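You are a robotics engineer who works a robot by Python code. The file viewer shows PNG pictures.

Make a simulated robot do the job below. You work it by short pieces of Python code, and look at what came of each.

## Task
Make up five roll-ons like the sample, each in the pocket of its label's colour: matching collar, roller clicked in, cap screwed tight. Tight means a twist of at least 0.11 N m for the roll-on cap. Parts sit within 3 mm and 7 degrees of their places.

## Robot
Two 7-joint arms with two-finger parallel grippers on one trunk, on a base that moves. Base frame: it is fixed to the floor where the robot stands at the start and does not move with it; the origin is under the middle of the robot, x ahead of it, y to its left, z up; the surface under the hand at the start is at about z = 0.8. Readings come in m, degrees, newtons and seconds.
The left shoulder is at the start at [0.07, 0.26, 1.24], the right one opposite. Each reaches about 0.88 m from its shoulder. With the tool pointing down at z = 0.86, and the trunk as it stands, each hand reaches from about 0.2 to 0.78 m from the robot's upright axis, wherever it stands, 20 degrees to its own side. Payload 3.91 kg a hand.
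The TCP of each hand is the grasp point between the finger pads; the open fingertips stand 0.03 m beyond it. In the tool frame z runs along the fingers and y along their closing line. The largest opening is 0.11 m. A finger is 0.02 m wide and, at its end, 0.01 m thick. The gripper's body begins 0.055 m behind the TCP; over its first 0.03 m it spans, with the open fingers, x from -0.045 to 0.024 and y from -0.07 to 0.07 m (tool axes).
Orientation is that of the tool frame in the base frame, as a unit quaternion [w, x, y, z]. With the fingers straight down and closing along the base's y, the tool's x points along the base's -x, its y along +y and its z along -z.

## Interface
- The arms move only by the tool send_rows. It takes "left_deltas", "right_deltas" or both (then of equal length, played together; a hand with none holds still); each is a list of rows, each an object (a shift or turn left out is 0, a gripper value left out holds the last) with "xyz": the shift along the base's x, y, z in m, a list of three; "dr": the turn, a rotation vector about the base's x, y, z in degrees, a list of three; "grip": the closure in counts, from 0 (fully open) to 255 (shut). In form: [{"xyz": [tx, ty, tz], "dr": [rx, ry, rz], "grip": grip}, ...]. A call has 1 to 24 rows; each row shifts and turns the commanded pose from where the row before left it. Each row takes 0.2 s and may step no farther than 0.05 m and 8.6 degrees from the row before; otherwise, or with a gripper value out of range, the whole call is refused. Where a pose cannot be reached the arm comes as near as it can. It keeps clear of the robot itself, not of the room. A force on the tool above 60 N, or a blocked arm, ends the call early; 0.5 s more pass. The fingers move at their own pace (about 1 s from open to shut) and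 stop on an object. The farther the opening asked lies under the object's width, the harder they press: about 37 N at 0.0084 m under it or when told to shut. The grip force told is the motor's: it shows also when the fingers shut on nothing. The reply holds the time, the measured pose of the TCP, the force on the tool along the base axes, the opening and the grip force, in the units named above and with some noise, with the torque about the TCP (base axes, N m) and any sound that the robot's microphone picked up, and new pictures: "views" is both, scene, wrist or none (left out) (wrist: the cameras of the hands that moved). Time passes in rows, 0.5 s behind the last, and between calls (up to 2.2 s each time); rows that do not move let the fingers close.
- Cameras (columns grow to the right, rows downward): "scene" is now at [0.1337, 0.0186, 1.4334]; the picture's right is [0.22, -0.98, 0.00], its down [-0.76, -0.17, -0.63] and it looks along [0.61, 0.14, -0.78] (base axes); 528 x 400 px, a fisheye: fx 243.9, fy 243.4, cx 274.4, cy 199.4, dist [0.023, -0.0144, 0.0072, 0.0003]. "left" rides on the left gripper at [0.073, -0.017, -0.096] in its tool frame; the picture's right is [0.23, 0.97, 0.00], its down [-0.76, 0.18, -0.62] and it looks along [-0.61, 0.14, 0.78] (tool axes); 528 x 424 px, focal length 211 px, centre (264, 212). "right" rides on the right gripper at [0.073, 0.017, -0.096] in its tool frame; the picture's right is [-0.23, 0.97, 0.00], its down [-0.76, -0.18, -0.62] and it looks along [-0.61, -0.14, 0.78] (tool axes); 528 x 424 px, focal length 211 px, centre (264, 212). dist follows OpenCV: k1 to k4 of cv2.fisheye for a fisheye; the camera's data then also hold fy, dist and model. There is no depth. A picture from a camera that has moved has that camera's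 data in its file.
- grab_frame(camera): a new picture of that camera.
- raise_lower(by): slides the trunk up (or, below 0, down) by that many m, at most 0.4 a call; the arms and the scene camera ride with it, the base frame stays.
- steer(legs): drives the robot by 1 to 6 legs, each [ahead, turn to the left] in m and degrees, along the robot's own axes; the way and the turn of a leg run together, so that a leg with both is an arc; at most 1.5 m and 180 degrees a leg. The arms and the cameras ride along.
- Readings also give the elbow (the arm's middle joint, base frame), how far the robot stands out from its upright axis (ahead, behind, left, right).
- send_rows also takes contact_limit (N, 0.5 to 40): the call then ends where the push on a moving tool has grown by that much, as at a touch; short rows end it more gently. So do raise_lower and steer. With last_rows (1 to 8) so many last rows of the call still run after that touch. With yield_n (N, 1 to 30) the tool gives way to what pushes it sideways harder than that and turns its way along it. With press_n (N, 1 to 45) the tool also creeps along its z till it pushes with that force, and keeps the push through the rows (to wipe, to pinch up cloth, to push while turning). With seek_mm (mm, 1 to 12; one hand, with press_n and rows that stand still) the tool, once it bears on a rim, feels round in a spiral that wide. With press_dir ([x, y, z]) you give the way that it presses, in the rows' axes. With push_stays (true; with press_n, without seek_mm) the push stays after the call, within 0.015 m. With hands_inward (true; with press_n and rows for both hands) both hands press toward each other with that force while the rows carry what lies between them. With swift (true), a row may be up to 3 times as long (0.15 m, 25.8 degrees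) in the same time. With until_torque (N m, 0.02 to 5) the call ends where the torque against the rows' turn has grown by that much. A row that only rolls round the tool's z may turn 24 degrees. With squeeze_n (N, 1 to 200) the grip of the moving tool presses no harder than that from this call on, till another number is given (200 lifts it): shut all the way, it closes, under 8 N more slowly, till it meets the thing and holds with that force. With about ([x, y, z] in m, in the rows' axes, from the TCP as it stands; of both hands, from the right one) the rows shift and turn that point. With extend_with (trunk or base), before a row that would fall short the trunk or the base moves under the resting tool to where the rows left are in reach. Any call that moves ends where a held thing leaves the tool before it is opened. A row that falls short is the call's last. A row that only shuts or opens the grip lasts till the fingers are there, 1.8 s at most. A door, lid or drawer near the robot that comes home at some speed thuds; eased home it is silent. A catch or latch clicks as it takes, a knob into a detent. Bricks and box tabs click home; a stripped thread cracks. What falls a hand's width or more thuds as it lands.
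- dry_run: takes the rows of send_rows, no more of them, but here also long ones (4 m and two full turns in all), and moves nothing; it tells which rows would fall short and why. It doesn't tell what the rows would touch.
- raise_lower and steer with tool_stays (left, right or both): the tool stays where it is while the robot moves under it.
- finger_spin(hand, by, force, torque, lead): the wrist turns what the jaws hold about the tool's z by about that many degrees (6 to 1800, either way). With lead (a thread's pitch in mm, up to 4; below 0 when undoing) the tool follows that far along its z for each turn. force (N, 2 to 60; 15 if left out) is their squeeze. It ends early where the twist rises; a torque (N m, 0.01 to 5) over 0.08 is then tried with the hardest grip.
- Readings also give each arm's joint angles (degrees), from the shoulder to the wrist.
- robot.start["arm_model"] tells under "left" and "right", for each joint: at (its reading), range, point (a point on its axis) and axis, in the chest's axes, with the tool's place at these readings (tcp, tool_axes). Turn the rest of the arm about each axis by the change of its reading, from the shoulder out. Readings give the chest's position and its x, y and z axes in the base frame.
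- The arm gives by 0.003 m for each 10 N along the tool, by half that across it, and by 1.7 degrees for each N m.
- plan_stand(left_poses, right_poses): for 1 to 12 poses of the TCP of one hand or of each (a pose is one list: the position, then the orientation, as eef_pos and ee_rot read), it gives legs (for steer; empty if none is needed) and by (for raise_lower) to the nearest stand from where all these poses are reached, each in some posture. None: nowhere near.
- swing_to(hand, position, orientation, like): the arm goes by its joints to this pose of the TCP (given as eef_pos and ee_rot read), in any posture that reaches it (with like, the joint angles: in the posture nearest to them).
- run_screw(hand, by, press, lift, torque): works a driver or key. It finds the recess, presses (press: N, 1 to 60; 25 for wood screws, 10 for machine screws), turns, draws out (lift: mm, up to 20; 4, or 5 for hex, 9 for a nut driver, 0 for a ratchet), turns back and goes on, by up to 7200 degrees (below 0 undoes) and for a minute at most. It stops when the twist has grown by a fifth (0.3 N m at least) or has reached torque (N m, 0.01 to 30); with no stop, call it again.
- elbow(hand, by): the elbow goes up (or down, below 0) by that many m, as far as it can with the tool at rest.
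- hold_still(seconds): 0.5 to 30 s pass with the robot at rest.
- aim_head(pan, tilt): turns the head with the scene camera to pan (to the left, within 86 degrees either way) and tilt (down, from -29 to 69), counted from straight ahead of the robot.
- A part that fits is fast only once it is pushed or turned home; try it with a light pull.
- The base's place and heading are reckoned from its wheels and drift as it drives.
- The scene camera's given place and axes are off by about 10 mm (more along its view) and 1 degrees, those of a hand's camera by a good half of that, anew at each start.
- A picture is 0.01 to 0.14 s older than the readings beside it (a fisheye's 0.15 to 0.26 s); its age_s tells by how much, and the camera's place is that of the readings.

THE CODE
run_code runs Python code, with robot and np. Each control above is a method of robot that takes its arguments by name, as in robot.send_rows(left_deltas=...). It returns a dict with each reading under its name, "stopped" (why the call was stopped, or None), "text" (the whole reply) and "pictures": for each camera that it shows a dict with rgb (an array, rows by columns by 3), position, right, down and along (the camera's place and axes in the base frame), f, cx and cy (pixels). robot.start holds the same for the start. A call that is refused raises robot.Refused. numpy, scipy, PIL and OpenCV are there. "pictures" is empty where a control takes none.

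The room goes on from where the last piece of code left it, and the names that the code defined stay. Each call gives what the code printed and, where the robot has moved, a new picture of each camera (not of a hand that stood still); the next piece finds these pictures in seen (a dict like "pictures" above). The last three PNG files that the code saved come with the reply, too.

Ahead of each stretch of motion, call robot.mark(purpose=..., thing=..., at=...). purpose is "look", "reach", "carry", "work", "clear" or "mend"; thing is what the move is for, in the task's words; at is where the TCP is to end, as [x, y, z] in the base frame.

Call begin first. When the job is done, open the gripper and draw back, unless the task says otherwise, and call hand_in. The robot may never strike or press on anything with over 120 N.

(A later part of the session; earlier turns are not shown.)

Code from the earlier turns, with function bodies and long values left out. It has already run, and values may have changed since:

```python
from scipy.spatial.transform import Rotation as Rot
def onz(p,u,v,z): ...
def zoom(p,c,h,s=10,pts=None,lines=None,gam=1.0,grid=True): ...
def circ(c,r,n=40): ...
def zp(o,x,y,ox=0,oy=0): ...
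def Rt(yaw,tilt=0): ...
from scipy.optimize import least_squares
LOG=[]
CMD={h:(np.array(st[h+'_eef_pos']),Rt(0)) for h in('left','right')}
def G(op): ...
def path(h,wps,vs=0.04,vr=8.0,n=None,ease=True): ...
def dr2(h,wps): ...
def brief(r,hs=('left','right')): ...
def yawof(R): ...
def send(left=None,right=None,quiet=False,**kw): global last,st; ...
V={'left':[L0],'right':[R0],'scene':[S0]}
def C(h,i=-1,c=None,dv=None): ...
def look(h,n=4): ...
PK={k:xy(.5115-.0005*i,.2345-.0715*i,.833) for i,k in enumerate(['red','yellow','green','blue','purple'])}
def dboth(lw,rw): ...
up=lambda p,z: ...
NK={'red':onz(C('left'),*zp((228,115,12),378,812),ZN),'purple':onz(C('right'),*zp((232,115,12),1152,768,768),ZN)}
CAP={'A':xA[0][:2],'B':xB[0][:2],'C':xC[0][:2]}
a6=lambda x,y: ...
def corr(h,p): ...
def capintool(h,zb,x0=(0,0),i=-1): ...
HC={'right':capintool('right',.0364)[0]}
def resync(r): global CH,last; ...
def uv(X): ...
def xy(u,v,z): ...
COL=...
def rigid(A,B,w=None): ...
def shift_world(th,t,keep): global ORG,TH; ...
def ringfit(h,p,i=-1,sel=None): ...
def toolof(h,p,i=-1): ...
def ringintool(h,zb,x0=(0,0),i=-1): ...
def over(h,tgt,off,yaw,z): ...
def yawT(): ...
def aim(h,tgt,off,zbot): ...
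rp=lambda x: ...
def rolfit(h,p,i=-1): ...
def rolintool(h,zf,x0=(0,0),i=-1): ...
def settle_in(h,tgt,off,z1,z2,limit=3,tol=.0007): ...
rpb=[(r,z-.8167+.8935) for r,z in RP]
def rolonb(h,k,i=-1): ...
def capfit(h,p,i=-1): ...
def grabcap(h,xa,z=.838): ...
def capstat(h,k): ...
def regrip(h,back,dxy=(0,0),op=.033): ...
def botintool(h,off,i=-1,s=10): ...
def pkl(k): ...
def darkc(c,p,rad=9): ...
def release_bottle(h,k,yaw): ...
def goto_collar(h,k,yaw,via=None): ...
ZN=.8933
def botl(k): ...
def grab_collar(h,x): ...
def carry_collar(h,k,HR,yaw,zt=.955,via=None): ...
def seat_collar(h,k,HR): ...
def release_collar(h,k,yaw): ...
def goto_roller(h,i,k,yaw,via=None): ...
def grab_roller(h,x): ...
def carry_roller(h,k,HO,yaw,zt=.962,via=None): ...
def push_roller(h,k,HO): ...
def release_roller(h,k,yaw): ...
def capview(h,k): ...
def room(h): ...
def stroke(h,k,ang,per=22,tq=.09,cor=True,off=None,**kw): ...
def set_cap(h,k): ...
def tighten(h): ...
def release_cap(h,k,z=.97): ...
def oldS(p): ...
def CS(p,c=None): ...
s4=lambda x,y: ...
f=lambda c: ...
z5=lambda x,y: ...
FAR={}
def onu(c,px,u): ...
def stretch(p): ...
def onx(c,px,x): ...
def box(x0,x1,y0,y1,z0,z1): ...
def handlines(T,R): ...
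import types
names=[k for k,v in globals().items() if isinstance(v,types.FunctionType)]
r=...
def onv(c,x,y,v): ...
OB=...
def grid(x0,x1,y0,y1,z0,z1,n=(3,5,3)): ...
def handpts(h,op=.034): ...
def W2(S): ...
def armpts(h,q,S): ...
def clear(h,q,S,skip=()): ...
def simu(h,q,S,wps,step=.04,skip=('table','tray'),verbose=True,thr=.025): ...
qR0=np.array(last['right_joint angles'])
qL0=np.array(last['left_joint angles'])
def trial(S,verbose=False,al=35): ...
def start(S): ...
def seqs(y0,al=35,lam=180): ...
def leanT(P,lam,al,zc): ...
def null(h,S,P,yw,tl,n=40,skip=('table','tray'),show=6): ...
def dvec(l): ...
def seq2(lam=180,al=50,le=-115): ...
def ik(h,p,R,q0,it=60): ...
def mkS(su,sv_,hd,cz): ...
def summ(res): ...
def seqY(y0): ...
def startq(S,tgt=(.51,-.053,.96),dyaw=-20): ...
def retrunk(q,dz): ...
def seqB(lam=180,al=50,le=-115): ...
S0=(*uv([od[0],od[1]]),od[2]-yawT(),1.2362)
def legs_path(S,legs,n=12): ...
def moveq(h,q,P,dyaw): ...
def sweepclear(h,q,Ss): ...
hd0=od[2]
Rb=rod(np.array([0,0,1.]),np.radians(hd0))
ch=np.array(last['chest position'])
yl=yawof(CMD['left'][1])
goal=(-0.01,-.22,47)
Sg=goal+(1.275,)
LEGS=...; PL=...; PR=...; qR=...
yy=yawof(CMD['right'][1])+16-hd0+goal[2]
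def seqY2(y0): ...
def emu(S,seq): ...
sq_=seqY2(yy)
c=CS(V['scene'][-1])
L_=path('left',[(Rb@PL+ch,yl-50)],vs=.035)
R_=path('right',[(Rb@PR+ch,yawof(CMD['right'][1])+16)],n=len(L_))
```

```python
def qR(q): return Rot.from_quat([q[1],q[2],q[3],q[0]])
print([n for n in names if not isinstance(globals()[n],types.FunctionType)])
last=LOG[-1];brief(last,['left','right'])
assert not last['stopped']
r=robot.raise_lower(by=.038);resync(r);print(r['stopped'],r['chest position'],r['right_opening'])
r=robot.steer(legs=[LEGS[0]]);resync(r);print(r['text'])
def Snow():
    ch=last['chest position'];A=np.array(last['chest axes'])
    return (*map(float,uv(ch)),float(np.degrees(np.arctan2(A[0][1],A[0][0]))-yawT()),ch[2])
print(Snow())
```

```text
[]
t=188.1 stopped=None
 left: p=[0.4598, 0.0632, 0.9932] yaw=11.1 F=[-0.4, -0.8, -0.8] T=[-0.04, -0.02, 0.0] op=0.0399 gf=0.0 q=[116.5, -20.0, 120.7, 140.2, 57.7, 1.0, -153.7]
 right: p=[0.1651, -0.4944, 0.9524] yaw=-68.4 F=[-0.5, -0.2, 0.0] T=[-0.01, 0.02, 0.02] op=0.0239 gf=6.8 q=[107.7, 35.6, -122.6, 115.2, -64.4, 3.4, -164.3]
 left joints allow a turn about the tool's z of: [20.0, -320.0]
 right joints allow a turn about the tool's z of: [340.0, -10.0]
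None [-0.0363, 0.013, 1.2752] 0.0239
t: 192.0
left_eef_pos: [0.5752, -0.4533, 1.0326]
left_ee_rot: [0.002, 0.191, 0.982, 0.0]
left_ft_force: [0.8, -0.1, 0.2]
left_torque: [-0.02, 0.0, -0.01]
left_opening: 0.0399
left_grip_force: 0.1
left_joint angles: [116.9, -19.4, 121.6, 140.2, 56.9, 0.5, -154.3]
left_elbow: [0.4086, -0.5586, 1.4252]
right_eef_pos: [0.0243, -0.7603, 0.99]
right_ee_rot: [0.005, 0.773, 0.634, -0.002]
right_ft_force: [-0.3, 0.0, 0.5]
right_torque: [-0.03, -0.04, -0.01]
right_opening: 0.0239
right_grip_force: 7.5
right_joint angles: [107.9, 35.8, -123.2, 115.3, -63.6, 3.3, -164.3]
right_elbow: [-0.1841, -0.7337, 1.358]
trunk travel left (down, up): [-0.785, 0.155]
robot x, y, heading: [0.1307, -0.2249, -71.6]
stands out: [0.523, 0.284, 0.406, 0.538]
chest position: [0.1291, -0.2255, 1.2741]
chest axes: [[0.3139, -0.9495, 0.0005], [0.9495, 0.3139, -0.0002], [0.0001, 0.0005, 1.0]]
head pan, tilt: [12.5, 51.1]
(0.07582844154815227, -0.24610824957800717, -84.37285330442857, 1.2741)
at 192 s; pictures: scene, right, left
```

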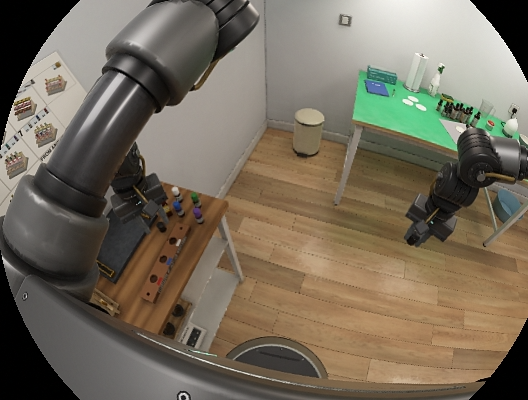

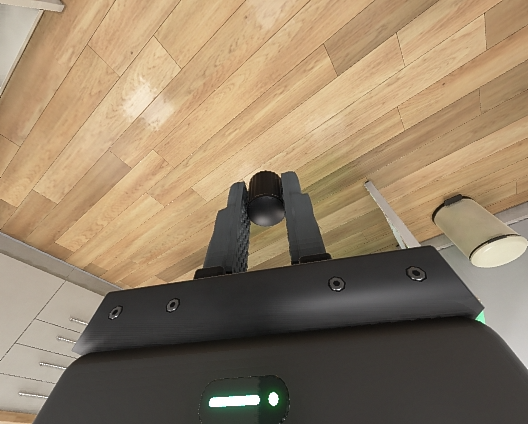

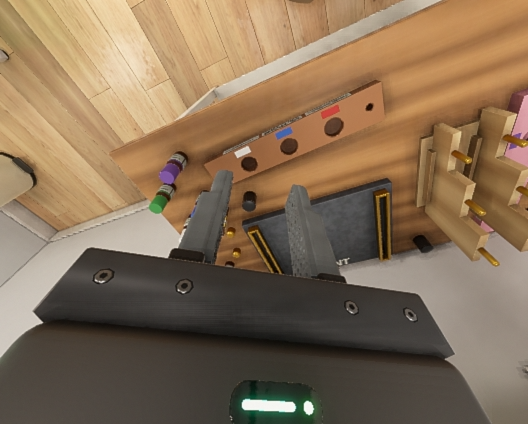

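```python
look('left',8);look('scene',8);iL=len(V['left'])-1;iS=len(V['scene'])-1
cl=C('left');cs=CS(V['scene'][iS])
def cyl(P,r,z0,z1): return [circ([P[0],P[1],z0],r),circ([P[0],P[1],z1],r)]
Ls=cyl(FAR['capD'],.0124,.8,.83)+cyl(CAP['E'],.0124,.8,.83)+cyl(FAR['yellow'],.01,.8,.881)+cyl(FAR['blue'],.01,.8,.881)
for k in('plate','rail1','rail2','pn1 c','dred','dyel','dwhite','dblue'):
    b=OB[k];Ls.append(np.array([xy(b[0],b[2],b[5]),xy(b[1],b[2],b[5]),xy(b[1],b[3],b[5]),xy(b[0],b[3],b[5]),xy(b[0],b[2],b[5])]))
zoom(cl,(314,190),(214,110),4,gam=.8,lines=Ls).save('a.png')
zoom(cs,(150,220),(90,100),7,gam=.8,lines=Ls).save('b.png')
```

```text
left view 64 T [ 0.575  -0.4532  1.0318] cmd [ 0.5747 -0.4532  1.032 ] yaw -22.1 [ 0.0033 -0.0022]
at 192 s; pictures: a.png, b.png
```

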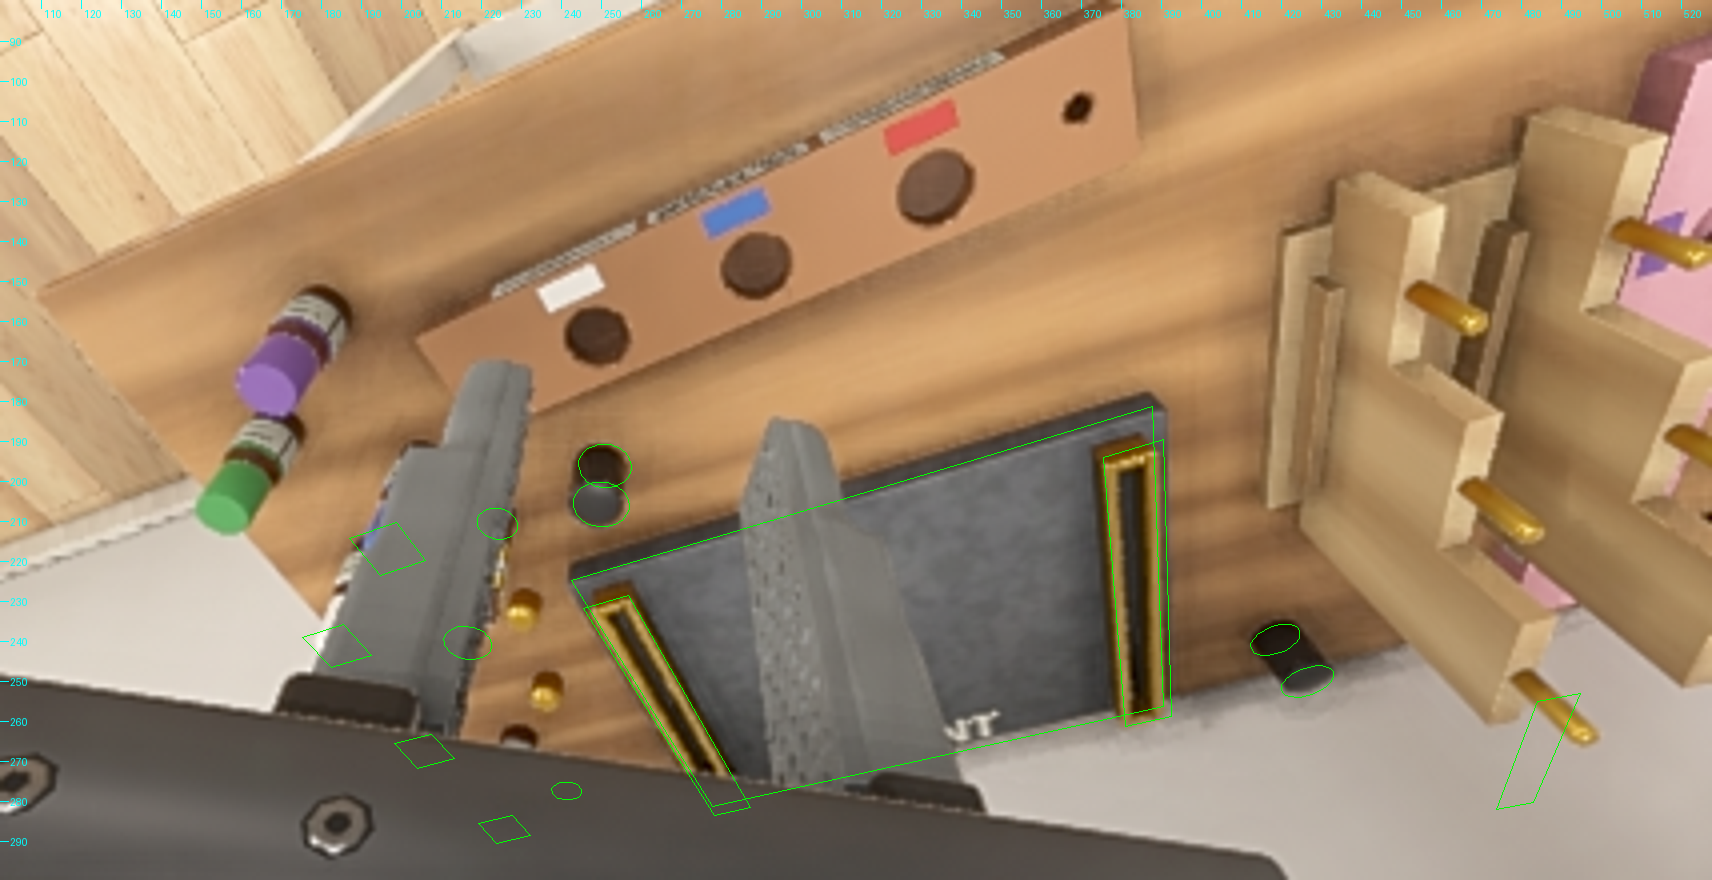

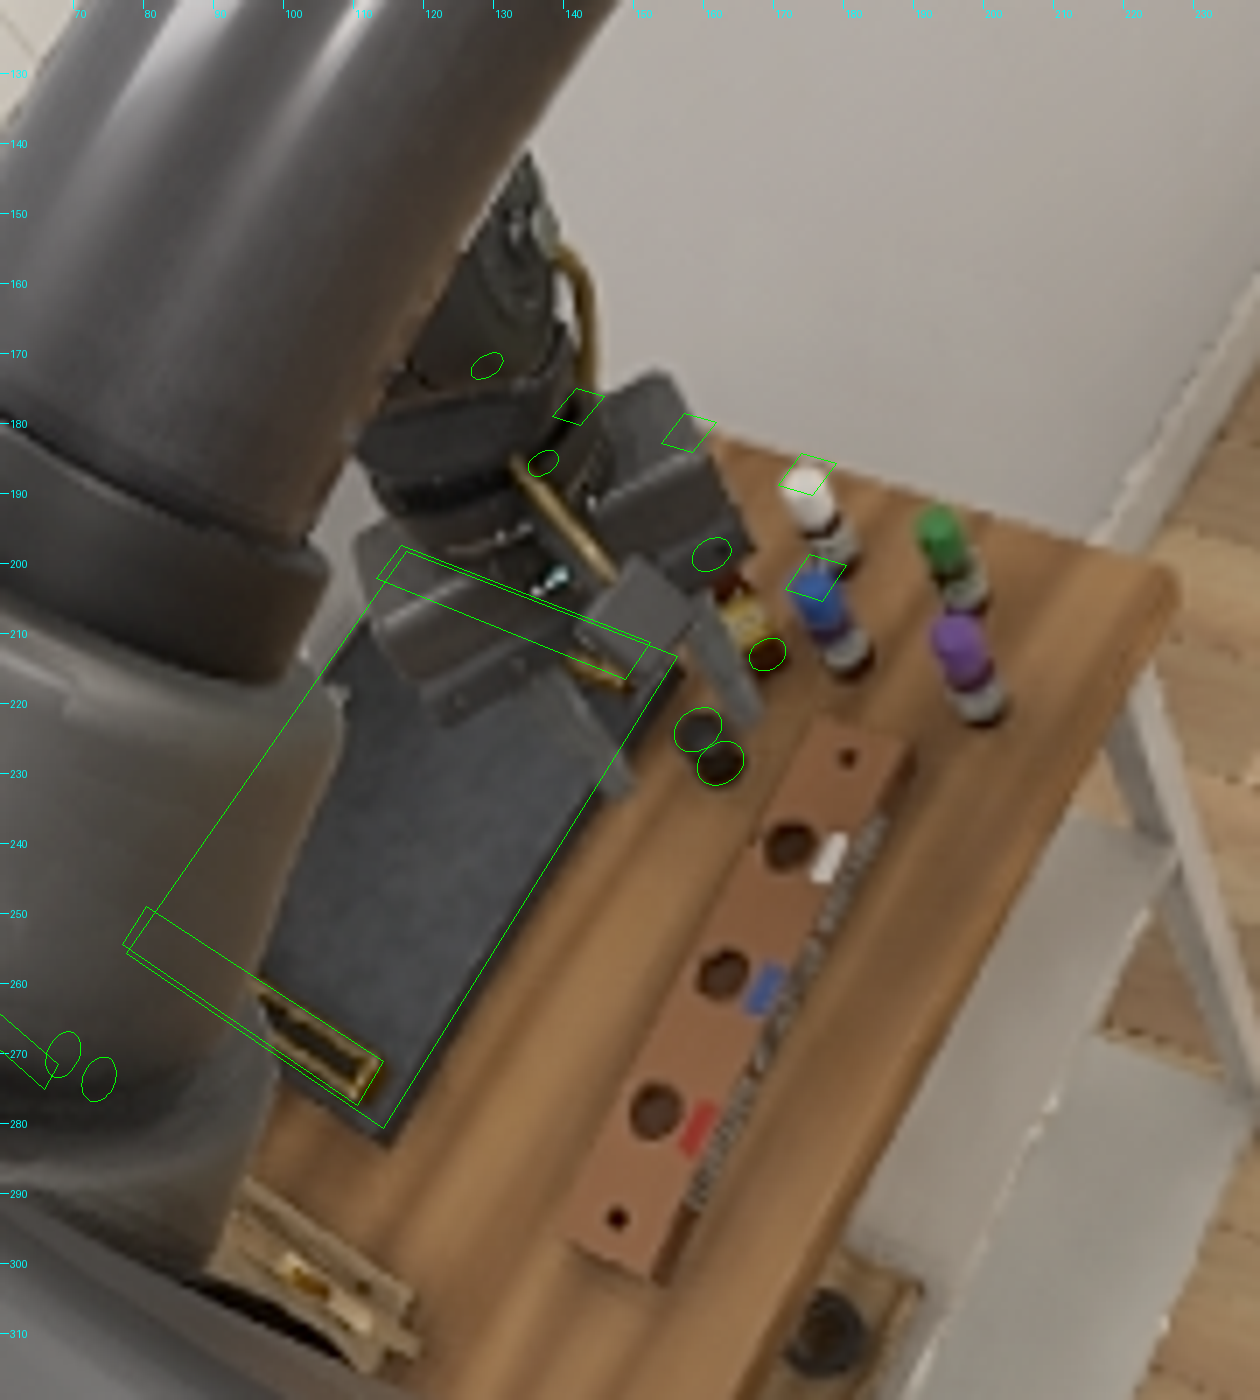

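```python
S=Snow();ang=goal[2]-S[2]
s=least_squares(lambda x:np.array(legs_path(S,[(x[0],ang)])[-1][:2])-goal[:2],[-.1]);leg=[float(s.x[0]),float(ang)];Ss=legs_path(S,[leg],24);print(leg,Ss[-1])
print(sweepclear('left',np.array(last['left_joint angles']),Ss));print(sweepclear('right',np.array(last['right_joint angles']),Ss))
robot.mark(purpose='carry',thing='cap for the purple roll-on',at=[*NK['purple'][:2],.99])
r=robot.steer(legs=[leg]);resync(r);print(r['text']);print(Snow())
```

```text
[-0.11263407384244381, 131.3728533044286] (np.float64(-0.009016761700618397), np.float64(-0.21741213352330532), 47.00000000000001, 1.2741)
[('handle', 38, 'hand', [0.01, -0.21, 25.1, 1.27]), ('poster', 47, 'hand', [0.07, -0.22, -57.0, 1.27]), ('shelf', 57, 'hand', [0.06, -0.22, -46.06, 1.27]), ('lwall', 58, 'J5', [-0.01, -0.21, 41.53, 1.27])]
[('ro purple', 46, 'hand', [-0.01, -0.22, 47.0, 1.27]), ('poster', 54, 'flange', [0.01, -0.2, 19.63, 1.27]), ('shelf', 73, 'hand', [0.01, -0.2, 14.16, 1.27]), ('pn0 b', 82, 'hand', [0.01, -0.2, 19.63, 1.27])]
t: 197.8
left_eef_pos: [-0.0976, 0.2625, 1.0327]
left_ee_rot: [-0.001, 0.826, -0.564, -0.001]
left_ft_force: [0.2, -0.2, 0.2]
left_torque: [0.03, -0.04, -0.02]
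left_opening: 0.0399
left_grip_force: 0.0
left_joint angles: [116.9, -19.5, 121.6, 140.2, 56.9, 0.6, -154.2]
left_elbow: [0.0929, 0.2122, 1.4268]
right_eef_pos: [0.5037, 0.0747, 0.9892]
right_ee_rot: [0.003, -0.278, 0.96, 0.004]
right_ft_force: [0.7, -0.3, 0.4]
right_torque: [-0.02, 0.0, 0.04]
right_opening: 0.0239
right_grip_force: 7.3
right_joint angles: [107.9, 35.8, -123.1, 115.3, -63.6, 3.4, -164.3]
right_elbow: [0.6269, -0.0968, 1.359]
trunk travel left (down, up): [-0.785, 0.155]
robot x, y, heading: [0.0417, -0.2202, 61.9]
stands out: [0.524, 0.284, 0.405, 0.539]
chest position: [0.042, -0.2162, 1.2752]
chest axes: [[0.4735, 0.8808, -0.0004], [-0.8808, 0.4735, -0.0001], [0.0001, 0.0004, 1.0]]
head pan, tilt: [12.5, 51.1]
cut short: leg 1
(-0.007112541937973553, -0.21793568742341773, 49.07195422452054, 1.2752)
at 198 s; pictures: scene, right, left
```

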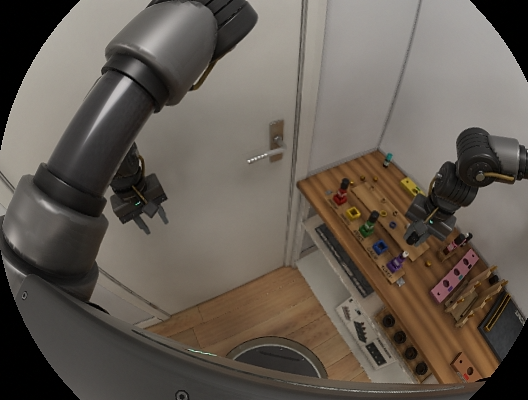

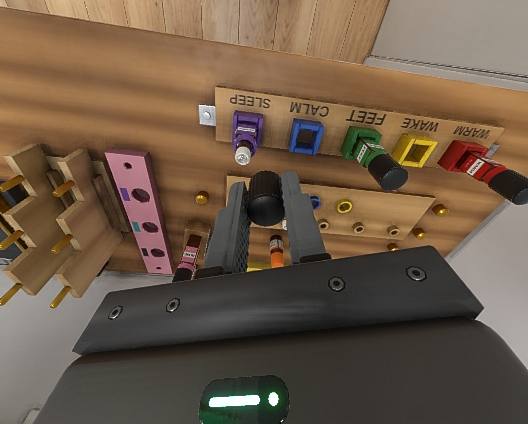

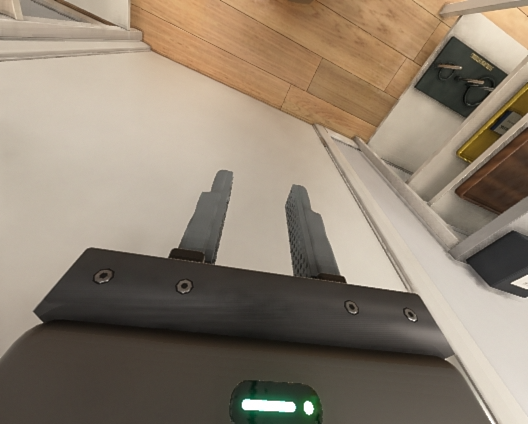

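```python
print(r['stopped'],{k:v for k,v in r.items() if k in('cut short','sounds','sound')})
keep={h:len(V[h]) for h in('left','right')}
look('right',8);c=C('right')
Ls=sum([pkl(k) for k in PK],[])+[circ(up(COL[k],.815),.0114) for k in('yellow','blue')]+[circ(up(NK['purple'],.8815),.0114)]+[circ(up(NK[k],.912),.0124) for k in('red','green')]
zoom(c,(350,170),(165,70),5,gam=.8,lines=Ls).save('a.png')
zoom(c,(330,150),(110,45),8,gam=.7).save('b.png')
```

```text
None {'cut short': 'leg 1'}
right view 13 T [0.503  0.0751 0.9904] cmd [0.5031 0.075  0.9902] yaw 32.2 [0.0029 0.0087]
at 198 s; pictures: a.png, b.png
```

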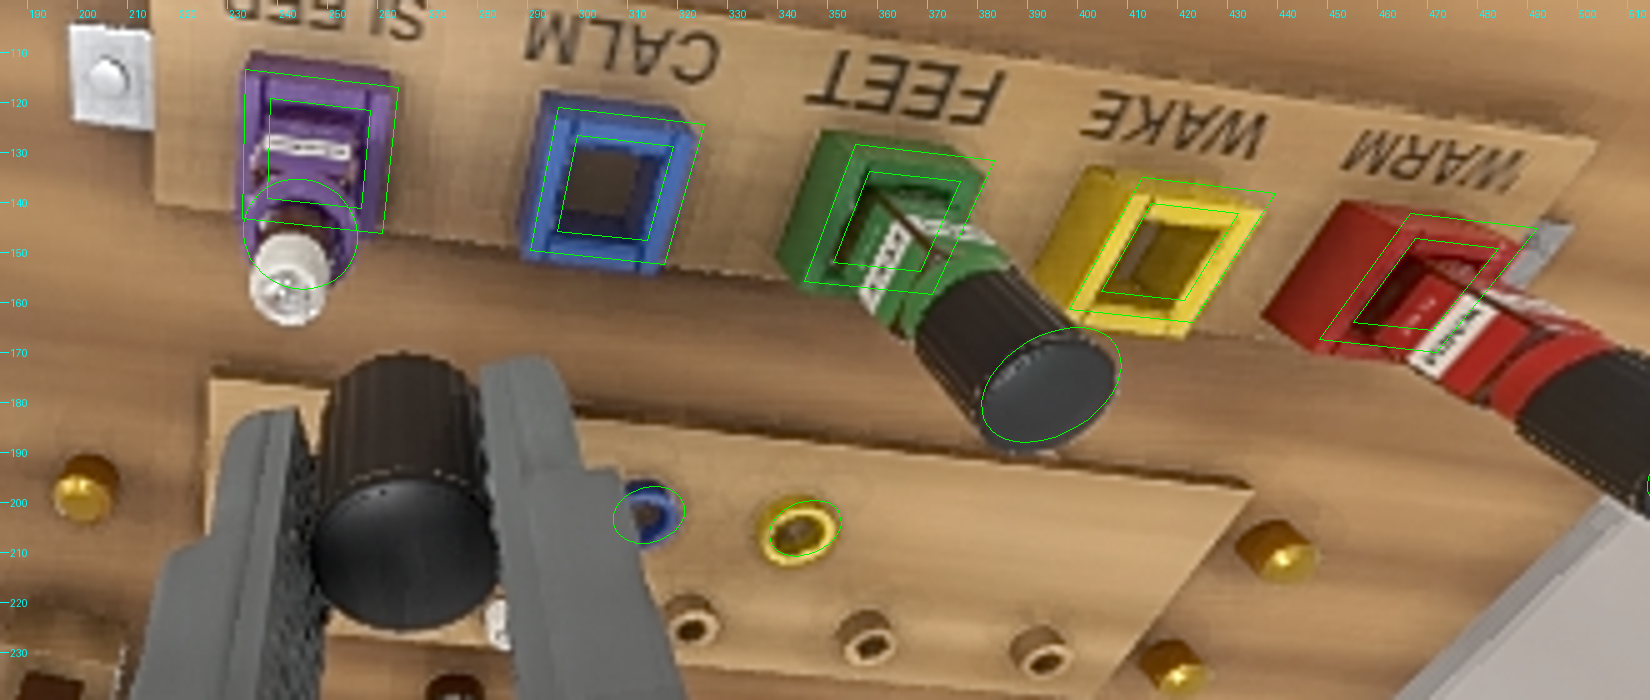

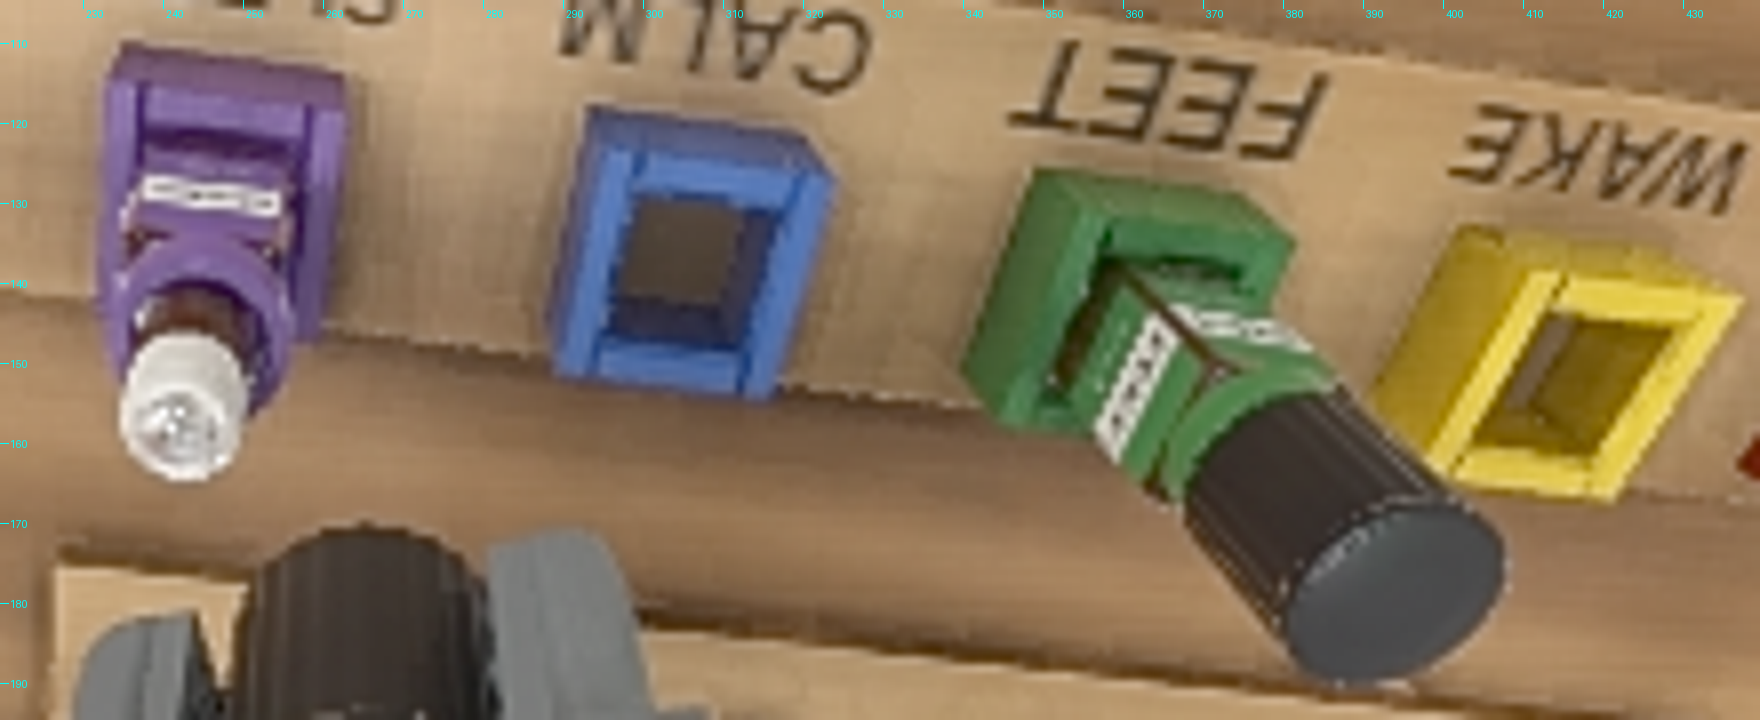

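```python
o=(220,105,8);hw=.01725
obs=[('blue',-1,-1,612,150),('blue',-1,1,835,178),('blue',1,1,775,398),('blue',1,-1,560,375),('yellow',-1,-1,1533,268),('yellow',-1,1,1745,297),('yellow',1,1,1615,502),('yellow',1,-1,1428,478),('purple',-1,-1,108,80),('purple',-1,1,348,110),('green',-1,1,1295,240)]
A_=[xy(*(uv(PK[k])+[a*hw,b*hw]),.833) for k,a,b,_,_ in obs];B_=[onz(c,*zp(o,x,y),.833) for _,_,_,x,y in obs]
th,t=rigid(A_,B_)
x,e=ringfit('right',COL['yellow']);print('yellow collar',(x[:2]-COL['yellow'][:2])*1e3,e)
x,e,z=rolonb('right','purple');print('purple roller',(x[:2]-NK['purple'][:2])*1e3,e);z.save('a.png')
a,e,zz=capintool('right',HC['right'][2],HC['right']);print('cap',a,e,HC['right']);zz.save('b.png')
```

```text
dth -0.625623602495875 shift at pts [2.9579 0.3478] res mm [[-0.1, -0.4], [-0.3, 0.7], [0.2, 0.1], [-0.1, 0.4], [0.2, 0.3], [0.1, -0.5], [-0.2, -1.1], [0.4, -1.9], [0.1, 0.6], [0.0, 1.1], [-0.3, 0.6]]
yellow collar [ 2.2179 -3.6077] 0.5230678250835104
purple roller [ 1.6444 -0.6298] 0.1446344987029039
cap [-0.0014 -0.0001  0.0364] 0.2523814508074925 [-0.0015 -0.0001  0.0364]
at 198 s; pictures: a.png, b.png
```

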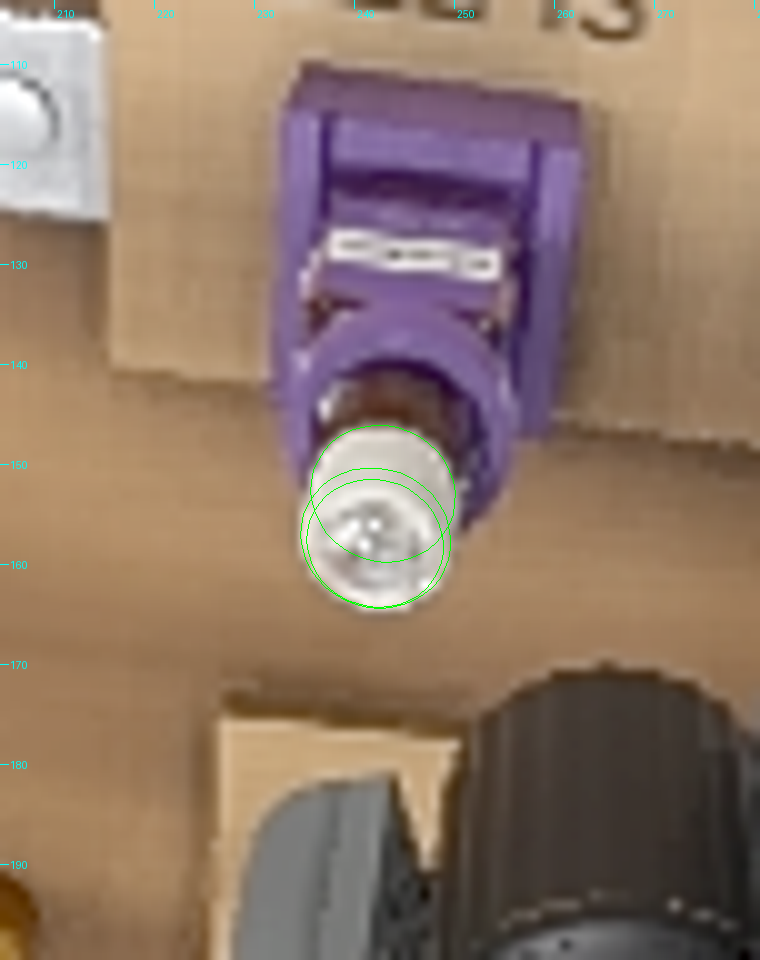

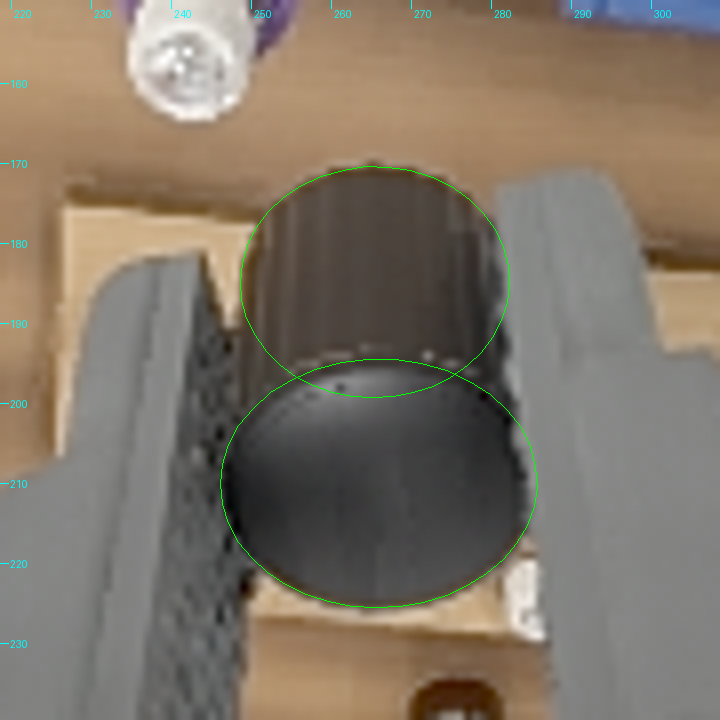

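```python
xp=up(x,ZN)
def shiftall(th,t,keep):
    M=np.array([[np.cos(th),-np.sin(th)],[np.sin(th),np.cos(th)]])
    for k in FAR: FAR[k]=np.r_[M@FAR[k][:2]+t,FAR[k][2]]
    shift_world(th,t,keep)
shiftall(th,t,keep);print((xp-NK['purple'])*1e3,rpb);NK['purple']=xp
h='right';k='purple'
robot.mark(purpose='carry',thing='cap for the purple roll-on',at=[*NK[k][:2],.925])
yw=yawof(CMD[h][1]);p=corr(h,over(h,NK[k],HC[h],yw,.910+HC[h][2]))
send(right=path(h,[(up(p,p[2]+.012),yw),(p,yw)],vs=.025));look(h);capview(h,k)
x,e,z=rolonb(h,k);print('roller',(x[:2]-NK[k][:2])*1e3,e);z.save('b.png')
```

```text
[-0.0413 -0.6523  0.    ] [(np.float64(0.006928435826527021), np.float64(0.8935160127354267)), (np.float64(0.006928435826527021), np.float64(0.9034558655327188)), (np.float64(0.006282232544639245), np.float64(0.9045232550754632))]
t=198.9 stopped=None
 right: p=[0.5105, 0.0553, 0.9459] yaw=32.3 F=[-0.6, 0.1, -0.5] T=[0.02, -0.01, 0.02] op=0.0239 gf=7.3 q=[102.6, 37.8, -124.9, 115.4, -61.2, -2.6, -166.6]
 right joints allow a turn about the tool's z of: [340.0, -10.0]
right view 14 T [0.5098 0.0562 0.9466] cmd [0.5108 0.0561 0.9464] yaw 32.3 [0.0039 0.0078]
cap [-0.0015 -0.0002  0.0364] 0.2831339801336811 neck [-0.0019 -0.0009  0.0533]
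a.png 864 1152 [(226, 122, 12)]
roller [0.1128 0.0807] 0.32444455999939037
at 199 s; pictures: scene, right, a.png, b.png
```

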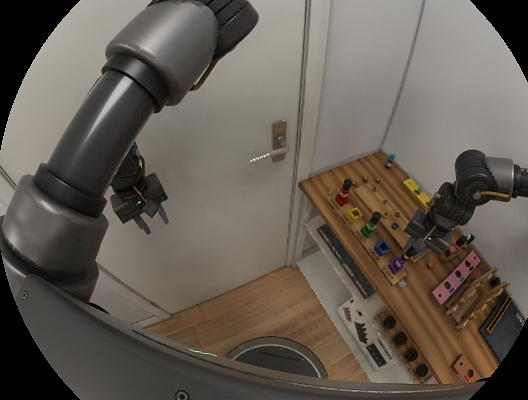

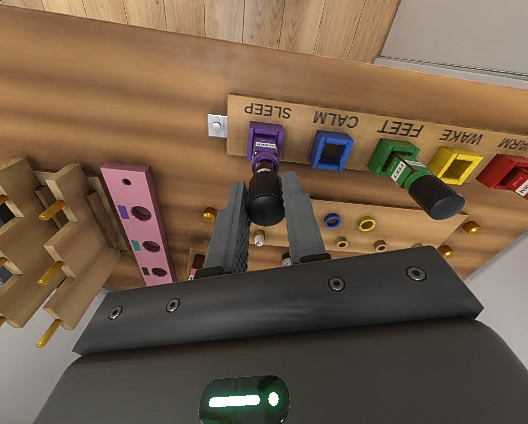

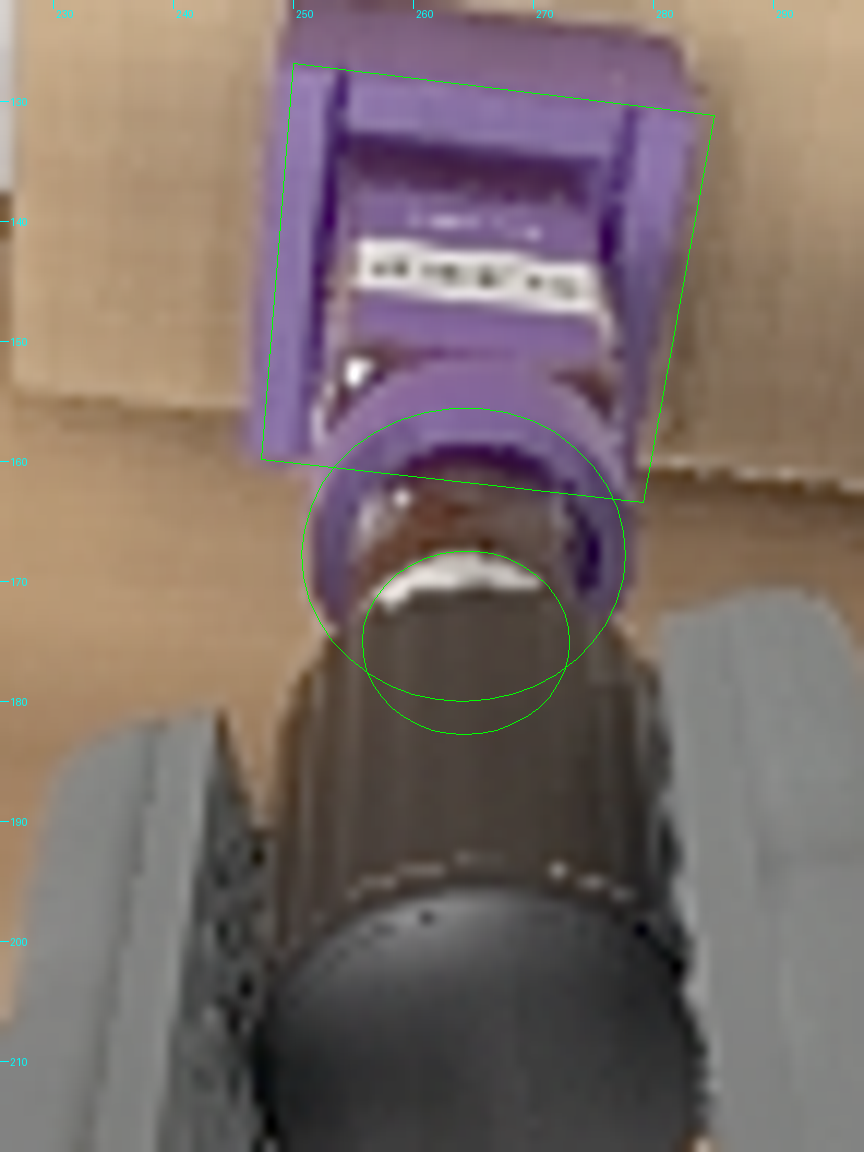

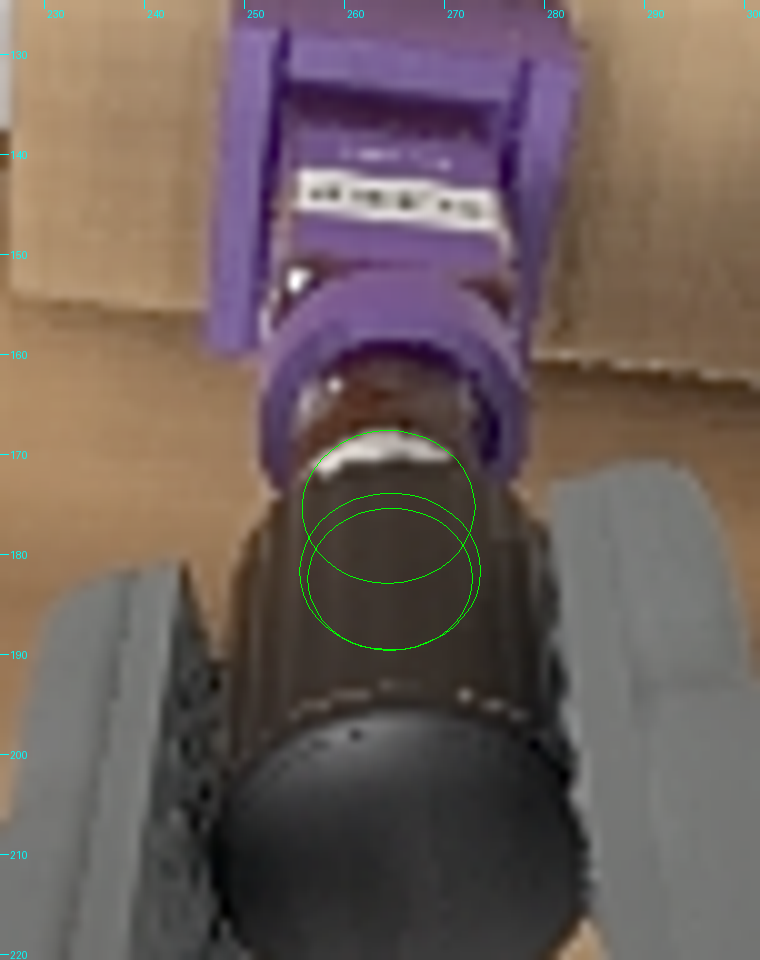

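```python
b=set_cap(h,k);print(room(h))
def stroke2(h,k,ang,per=22,tq=.09,**kw):
    """clockwise about the cap's own axis"""
    c=C(h);ab=c['R']@np.array([HC[h][0],HC[h][1],0]);ab[2]=0;n=int(np.ceil(ang/per));CM=CMD[h]
    r=send(**{h:[{'dr':[0,0,-ang/n]}]*n},press_n=3,until_torque=tq,about=[float(x) for x in ab],**kw);capstat(h,k);return r
if .886<b<.8905:
    robot.mark(purpose='work',thing='cap of the purple roll-on',at=[*NK[k][:2],.92])
    try: r=stroke2(h,k,332)
    except robot.Refused as e: print('refused',e)
```

```text
t=200.9 stopped=stopped in row 7 (right hand): the force on the tool changed by as much as was asked; the commanded pose now lies on the row's line, as far along as the tool got
 right: p=[0.5127, 0.0546, 0.9255] yaw=32.3 F=[0.2, 0.4, 0.0] T=[0.05, 0.02, 0.02] op=0.0239 gf=6.7 q=[99.8, 37.8, -125.3, 113.6, -59.7, -4.5, -168.3]
 right joints allow a turn about the tool's z of: [340.0, 0.0]
 stopped in row 7 (right hand): the force on the tool changed by as much as was asked; the commanded pose now lies on the row's line, as far along as the tool got
right view 15 T [0.5118 0.0556 0.9261] cmd [0.5127 0.0546 0.9255] yaw 32.3 [0.0013 0.0098]
cap bottom 0.8896618014333059 [-1.025   0.2045 -0.0104]
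336.3
t=204.6 stopped=None
 right: p=[0.5121, 0.0538, 0.9223] yaw=60.1 F=[-1.5, 0.8, 1.3] T=[0.0, 0.09, 0.03] op=0.0239 gf=7.2 q=[80.0, 43.4, -93.3, 111.6, -82.4, -10.7, 159.3]
 right joints allow a turn about the tool's z of: [10.0, -330.0]
right view 16 T [0.5117 0.0539 0.9231] cmd [0.5121 0.0538 0.9223] yaw 60.1 [-0.005   0.0133]
cap bottom 0.8867 [-0.1811  1.2071]
a.png 720 960 [(226, 132, 10)]
at 205 s; pictures: scene, right, a.png
```

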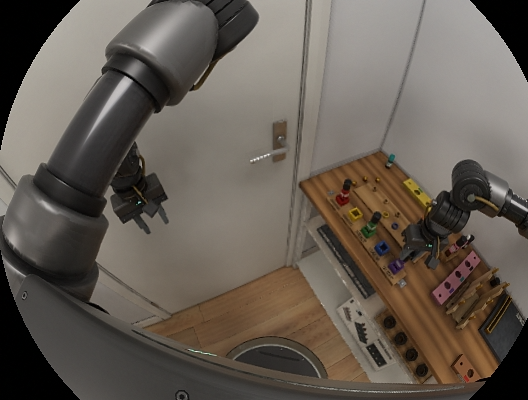

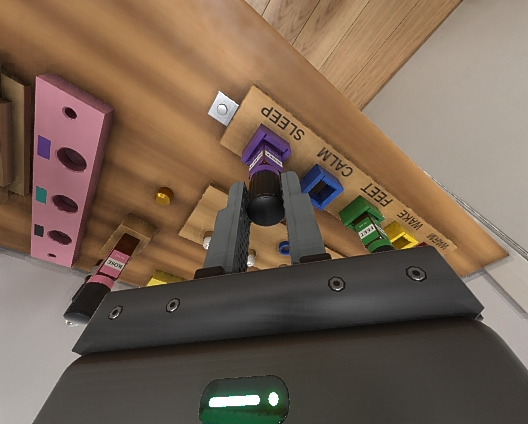

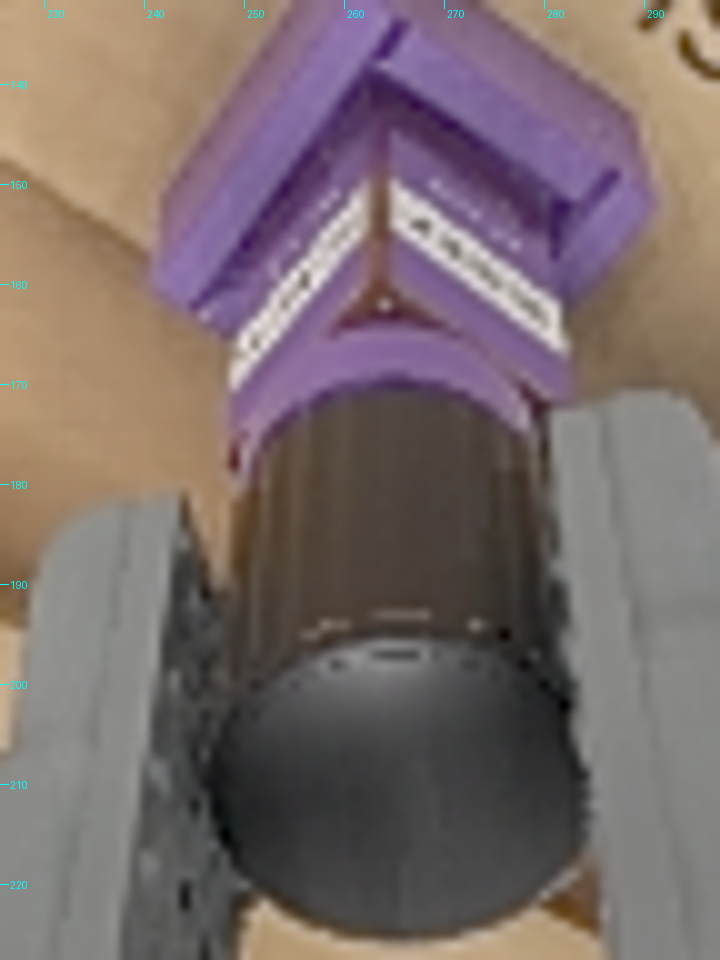

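```python
def regrip2(h,k,back,op=.033):
    """open, roll back, centre the TCP on the neck and shut"""
    c=C(h);d=(np.array(NK[k])-c['T'])[:2];d=np.clip(d*.8,-.003,.003)
    z=c['R'][:,2];cor=np.degrees(np.cross(z,[0,0,-1.]))*.7;n=int(np.ceil(back/23.9))
    rows=[{'grip':G(op)}]+[{'dr':[0,0,back/n]}]*n+[{'xyz':[float(d[0]),float(d[1]),0],'dr':[float(cor[0]),float(cor[1]),0]},{'grip':255}]
    send(**{h:rows},squeeze_n=20);look(h)
    a,e,zz=capintool(h,HC[h][2],(0,0));print('cap in tool',a,e,'neck',toolof(h,NK[k]));HC[h]=np.array([a[0],0,HC[h][2]]);return zz
zz=regrip2(h,k,298);print(room(h));zz.save('b.png')
```

```text
t=209.1 stopped=None
 right: p=[0.5139, 0.0557, 0.9215] yaw=-1.9 F=[-0.3, 0.6, 0.3] T=[0.01, 0.01, 0.0] op=0.024 gf=16.9 q=[98.1, 37.9, -122.5, 112.8, -62.8, -4.7, -134.3]
 right joints allow a turn about the tool's z of: [310.0, -40.0]
right view 17 T [0.5128 0.0555 0.9219] cmd [0.5125 0.0561 0.9223] yaw -1.9 [ 0.0124 -0.0037]
cap in tool [0.0001 0.0001 0.0364] 0.7934957816155437 neck [0.001  0.0014 0.0286]
302.3
at 209 s; pictures: scene, right, b.png
```

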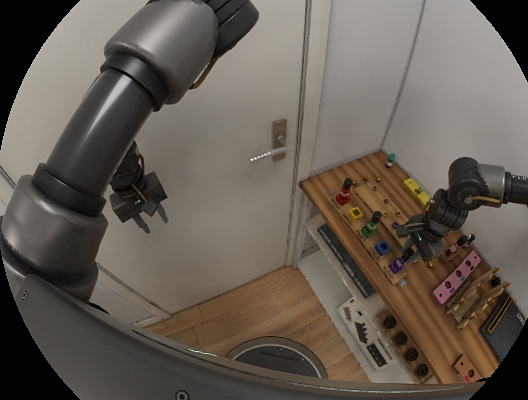

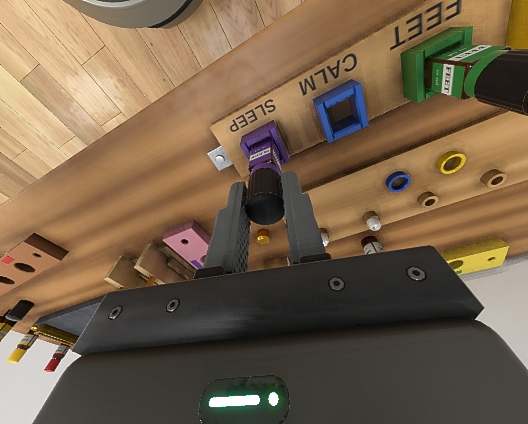

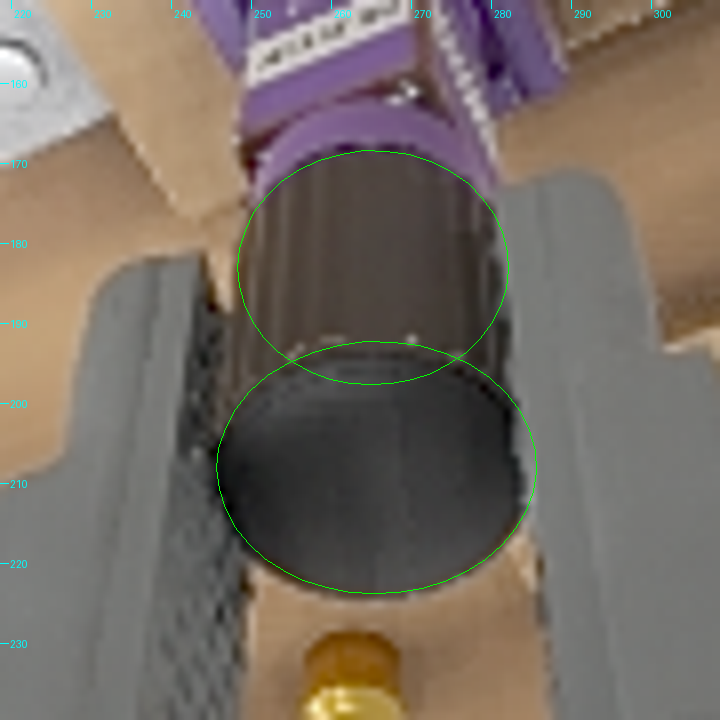

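```python
HC[h][2]=.0356
r=stroke(h,k,296,cor=False)
def regrip2(h,k,back,op=.033):
    """open, level, roll back and shut again"""
    c=C(h);d=(np.array(NK[k])-c['T'])[:2];d=np.clip(d*.7,-.003,.003)
    z=c['R'][:,2];cor=np.degrees(np.cross(z,[0,0,-1.]))*.7;n=int(np.ceil(back/23.9))
    rows=[{'grip':G(op)},{'xyz':[float(d[0]),float(d[1]),0],'dr':[float(cor[0]),float(cor[1]),0]}]+[{'dr':[0,0,back/n]}]*n+[{},{'grip':255}]
    send(**{h:rows},squeeze_n=20);look(h)
    a,e,zz=capintool(h,HC[h][2],(0,0));print('cap in tool',a,e,'neck',toolof(h,NK[k]));HC[h]=np.array([a[0],0,HC[h][2]]);return zz
if not r['stopped']:
    zz=regrip2(h,k,119);print(room(h));zz.save('b.png')
```

```text
t=212.6 stopped=None
 right: p=[0.5123, 0.0563, 0.9186] yaw=62.1 F=[-2.0, 2.4, 0.6] T=[0.18, 0.12, 0.01] op=0.0239 gf=17.6 q=[80.4, 42.7, -93.9, 111.2, -82.5, -11.0, 157.5]
 right joints allow a turn about the tool's z of: [10.0, -330.0]
right view 18 T [0.5116 0.0562 0.9193] cmd [0.5123 0.0563 0.9186] yaw 62.2 [0.0054 0.0114]
cap bottom 0.8837 [0.3853 0.398 ]
a.png 720 960 [(226, 132, 10)]
t=215.8 stopped=None
 right: p=[0.5139, 0.0564, 0.9191] yaw=-178.7 F=[0.2, -0.6, 0.6] T=[0.0, 0.07, 0.02] op=0.024 gf=17.2 q=[93.2, 40.0, -115.5, 111.5, -67.0, -6.0, 40.1]
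 left_mean force: [-0.19, 0.23, 0.16]
 right_mean force: [-0.18, 0.02, -0.03]
 right joints allow a turn about the tool's z of: [130.0, -210.0]
right view 19 T [0.5131 0.0568 0.9194] cmd [0.5127 0.0568 0.9186] yaw -178.7 [-0.0032  0.0013]
cap in tool [-0.001  -0.0002  0.0356] 0.40874636790833463 neck [-0.0009 -0.      0.0261]
127.9
at 216 s; pictures: scene, right, a.png, b.png
```

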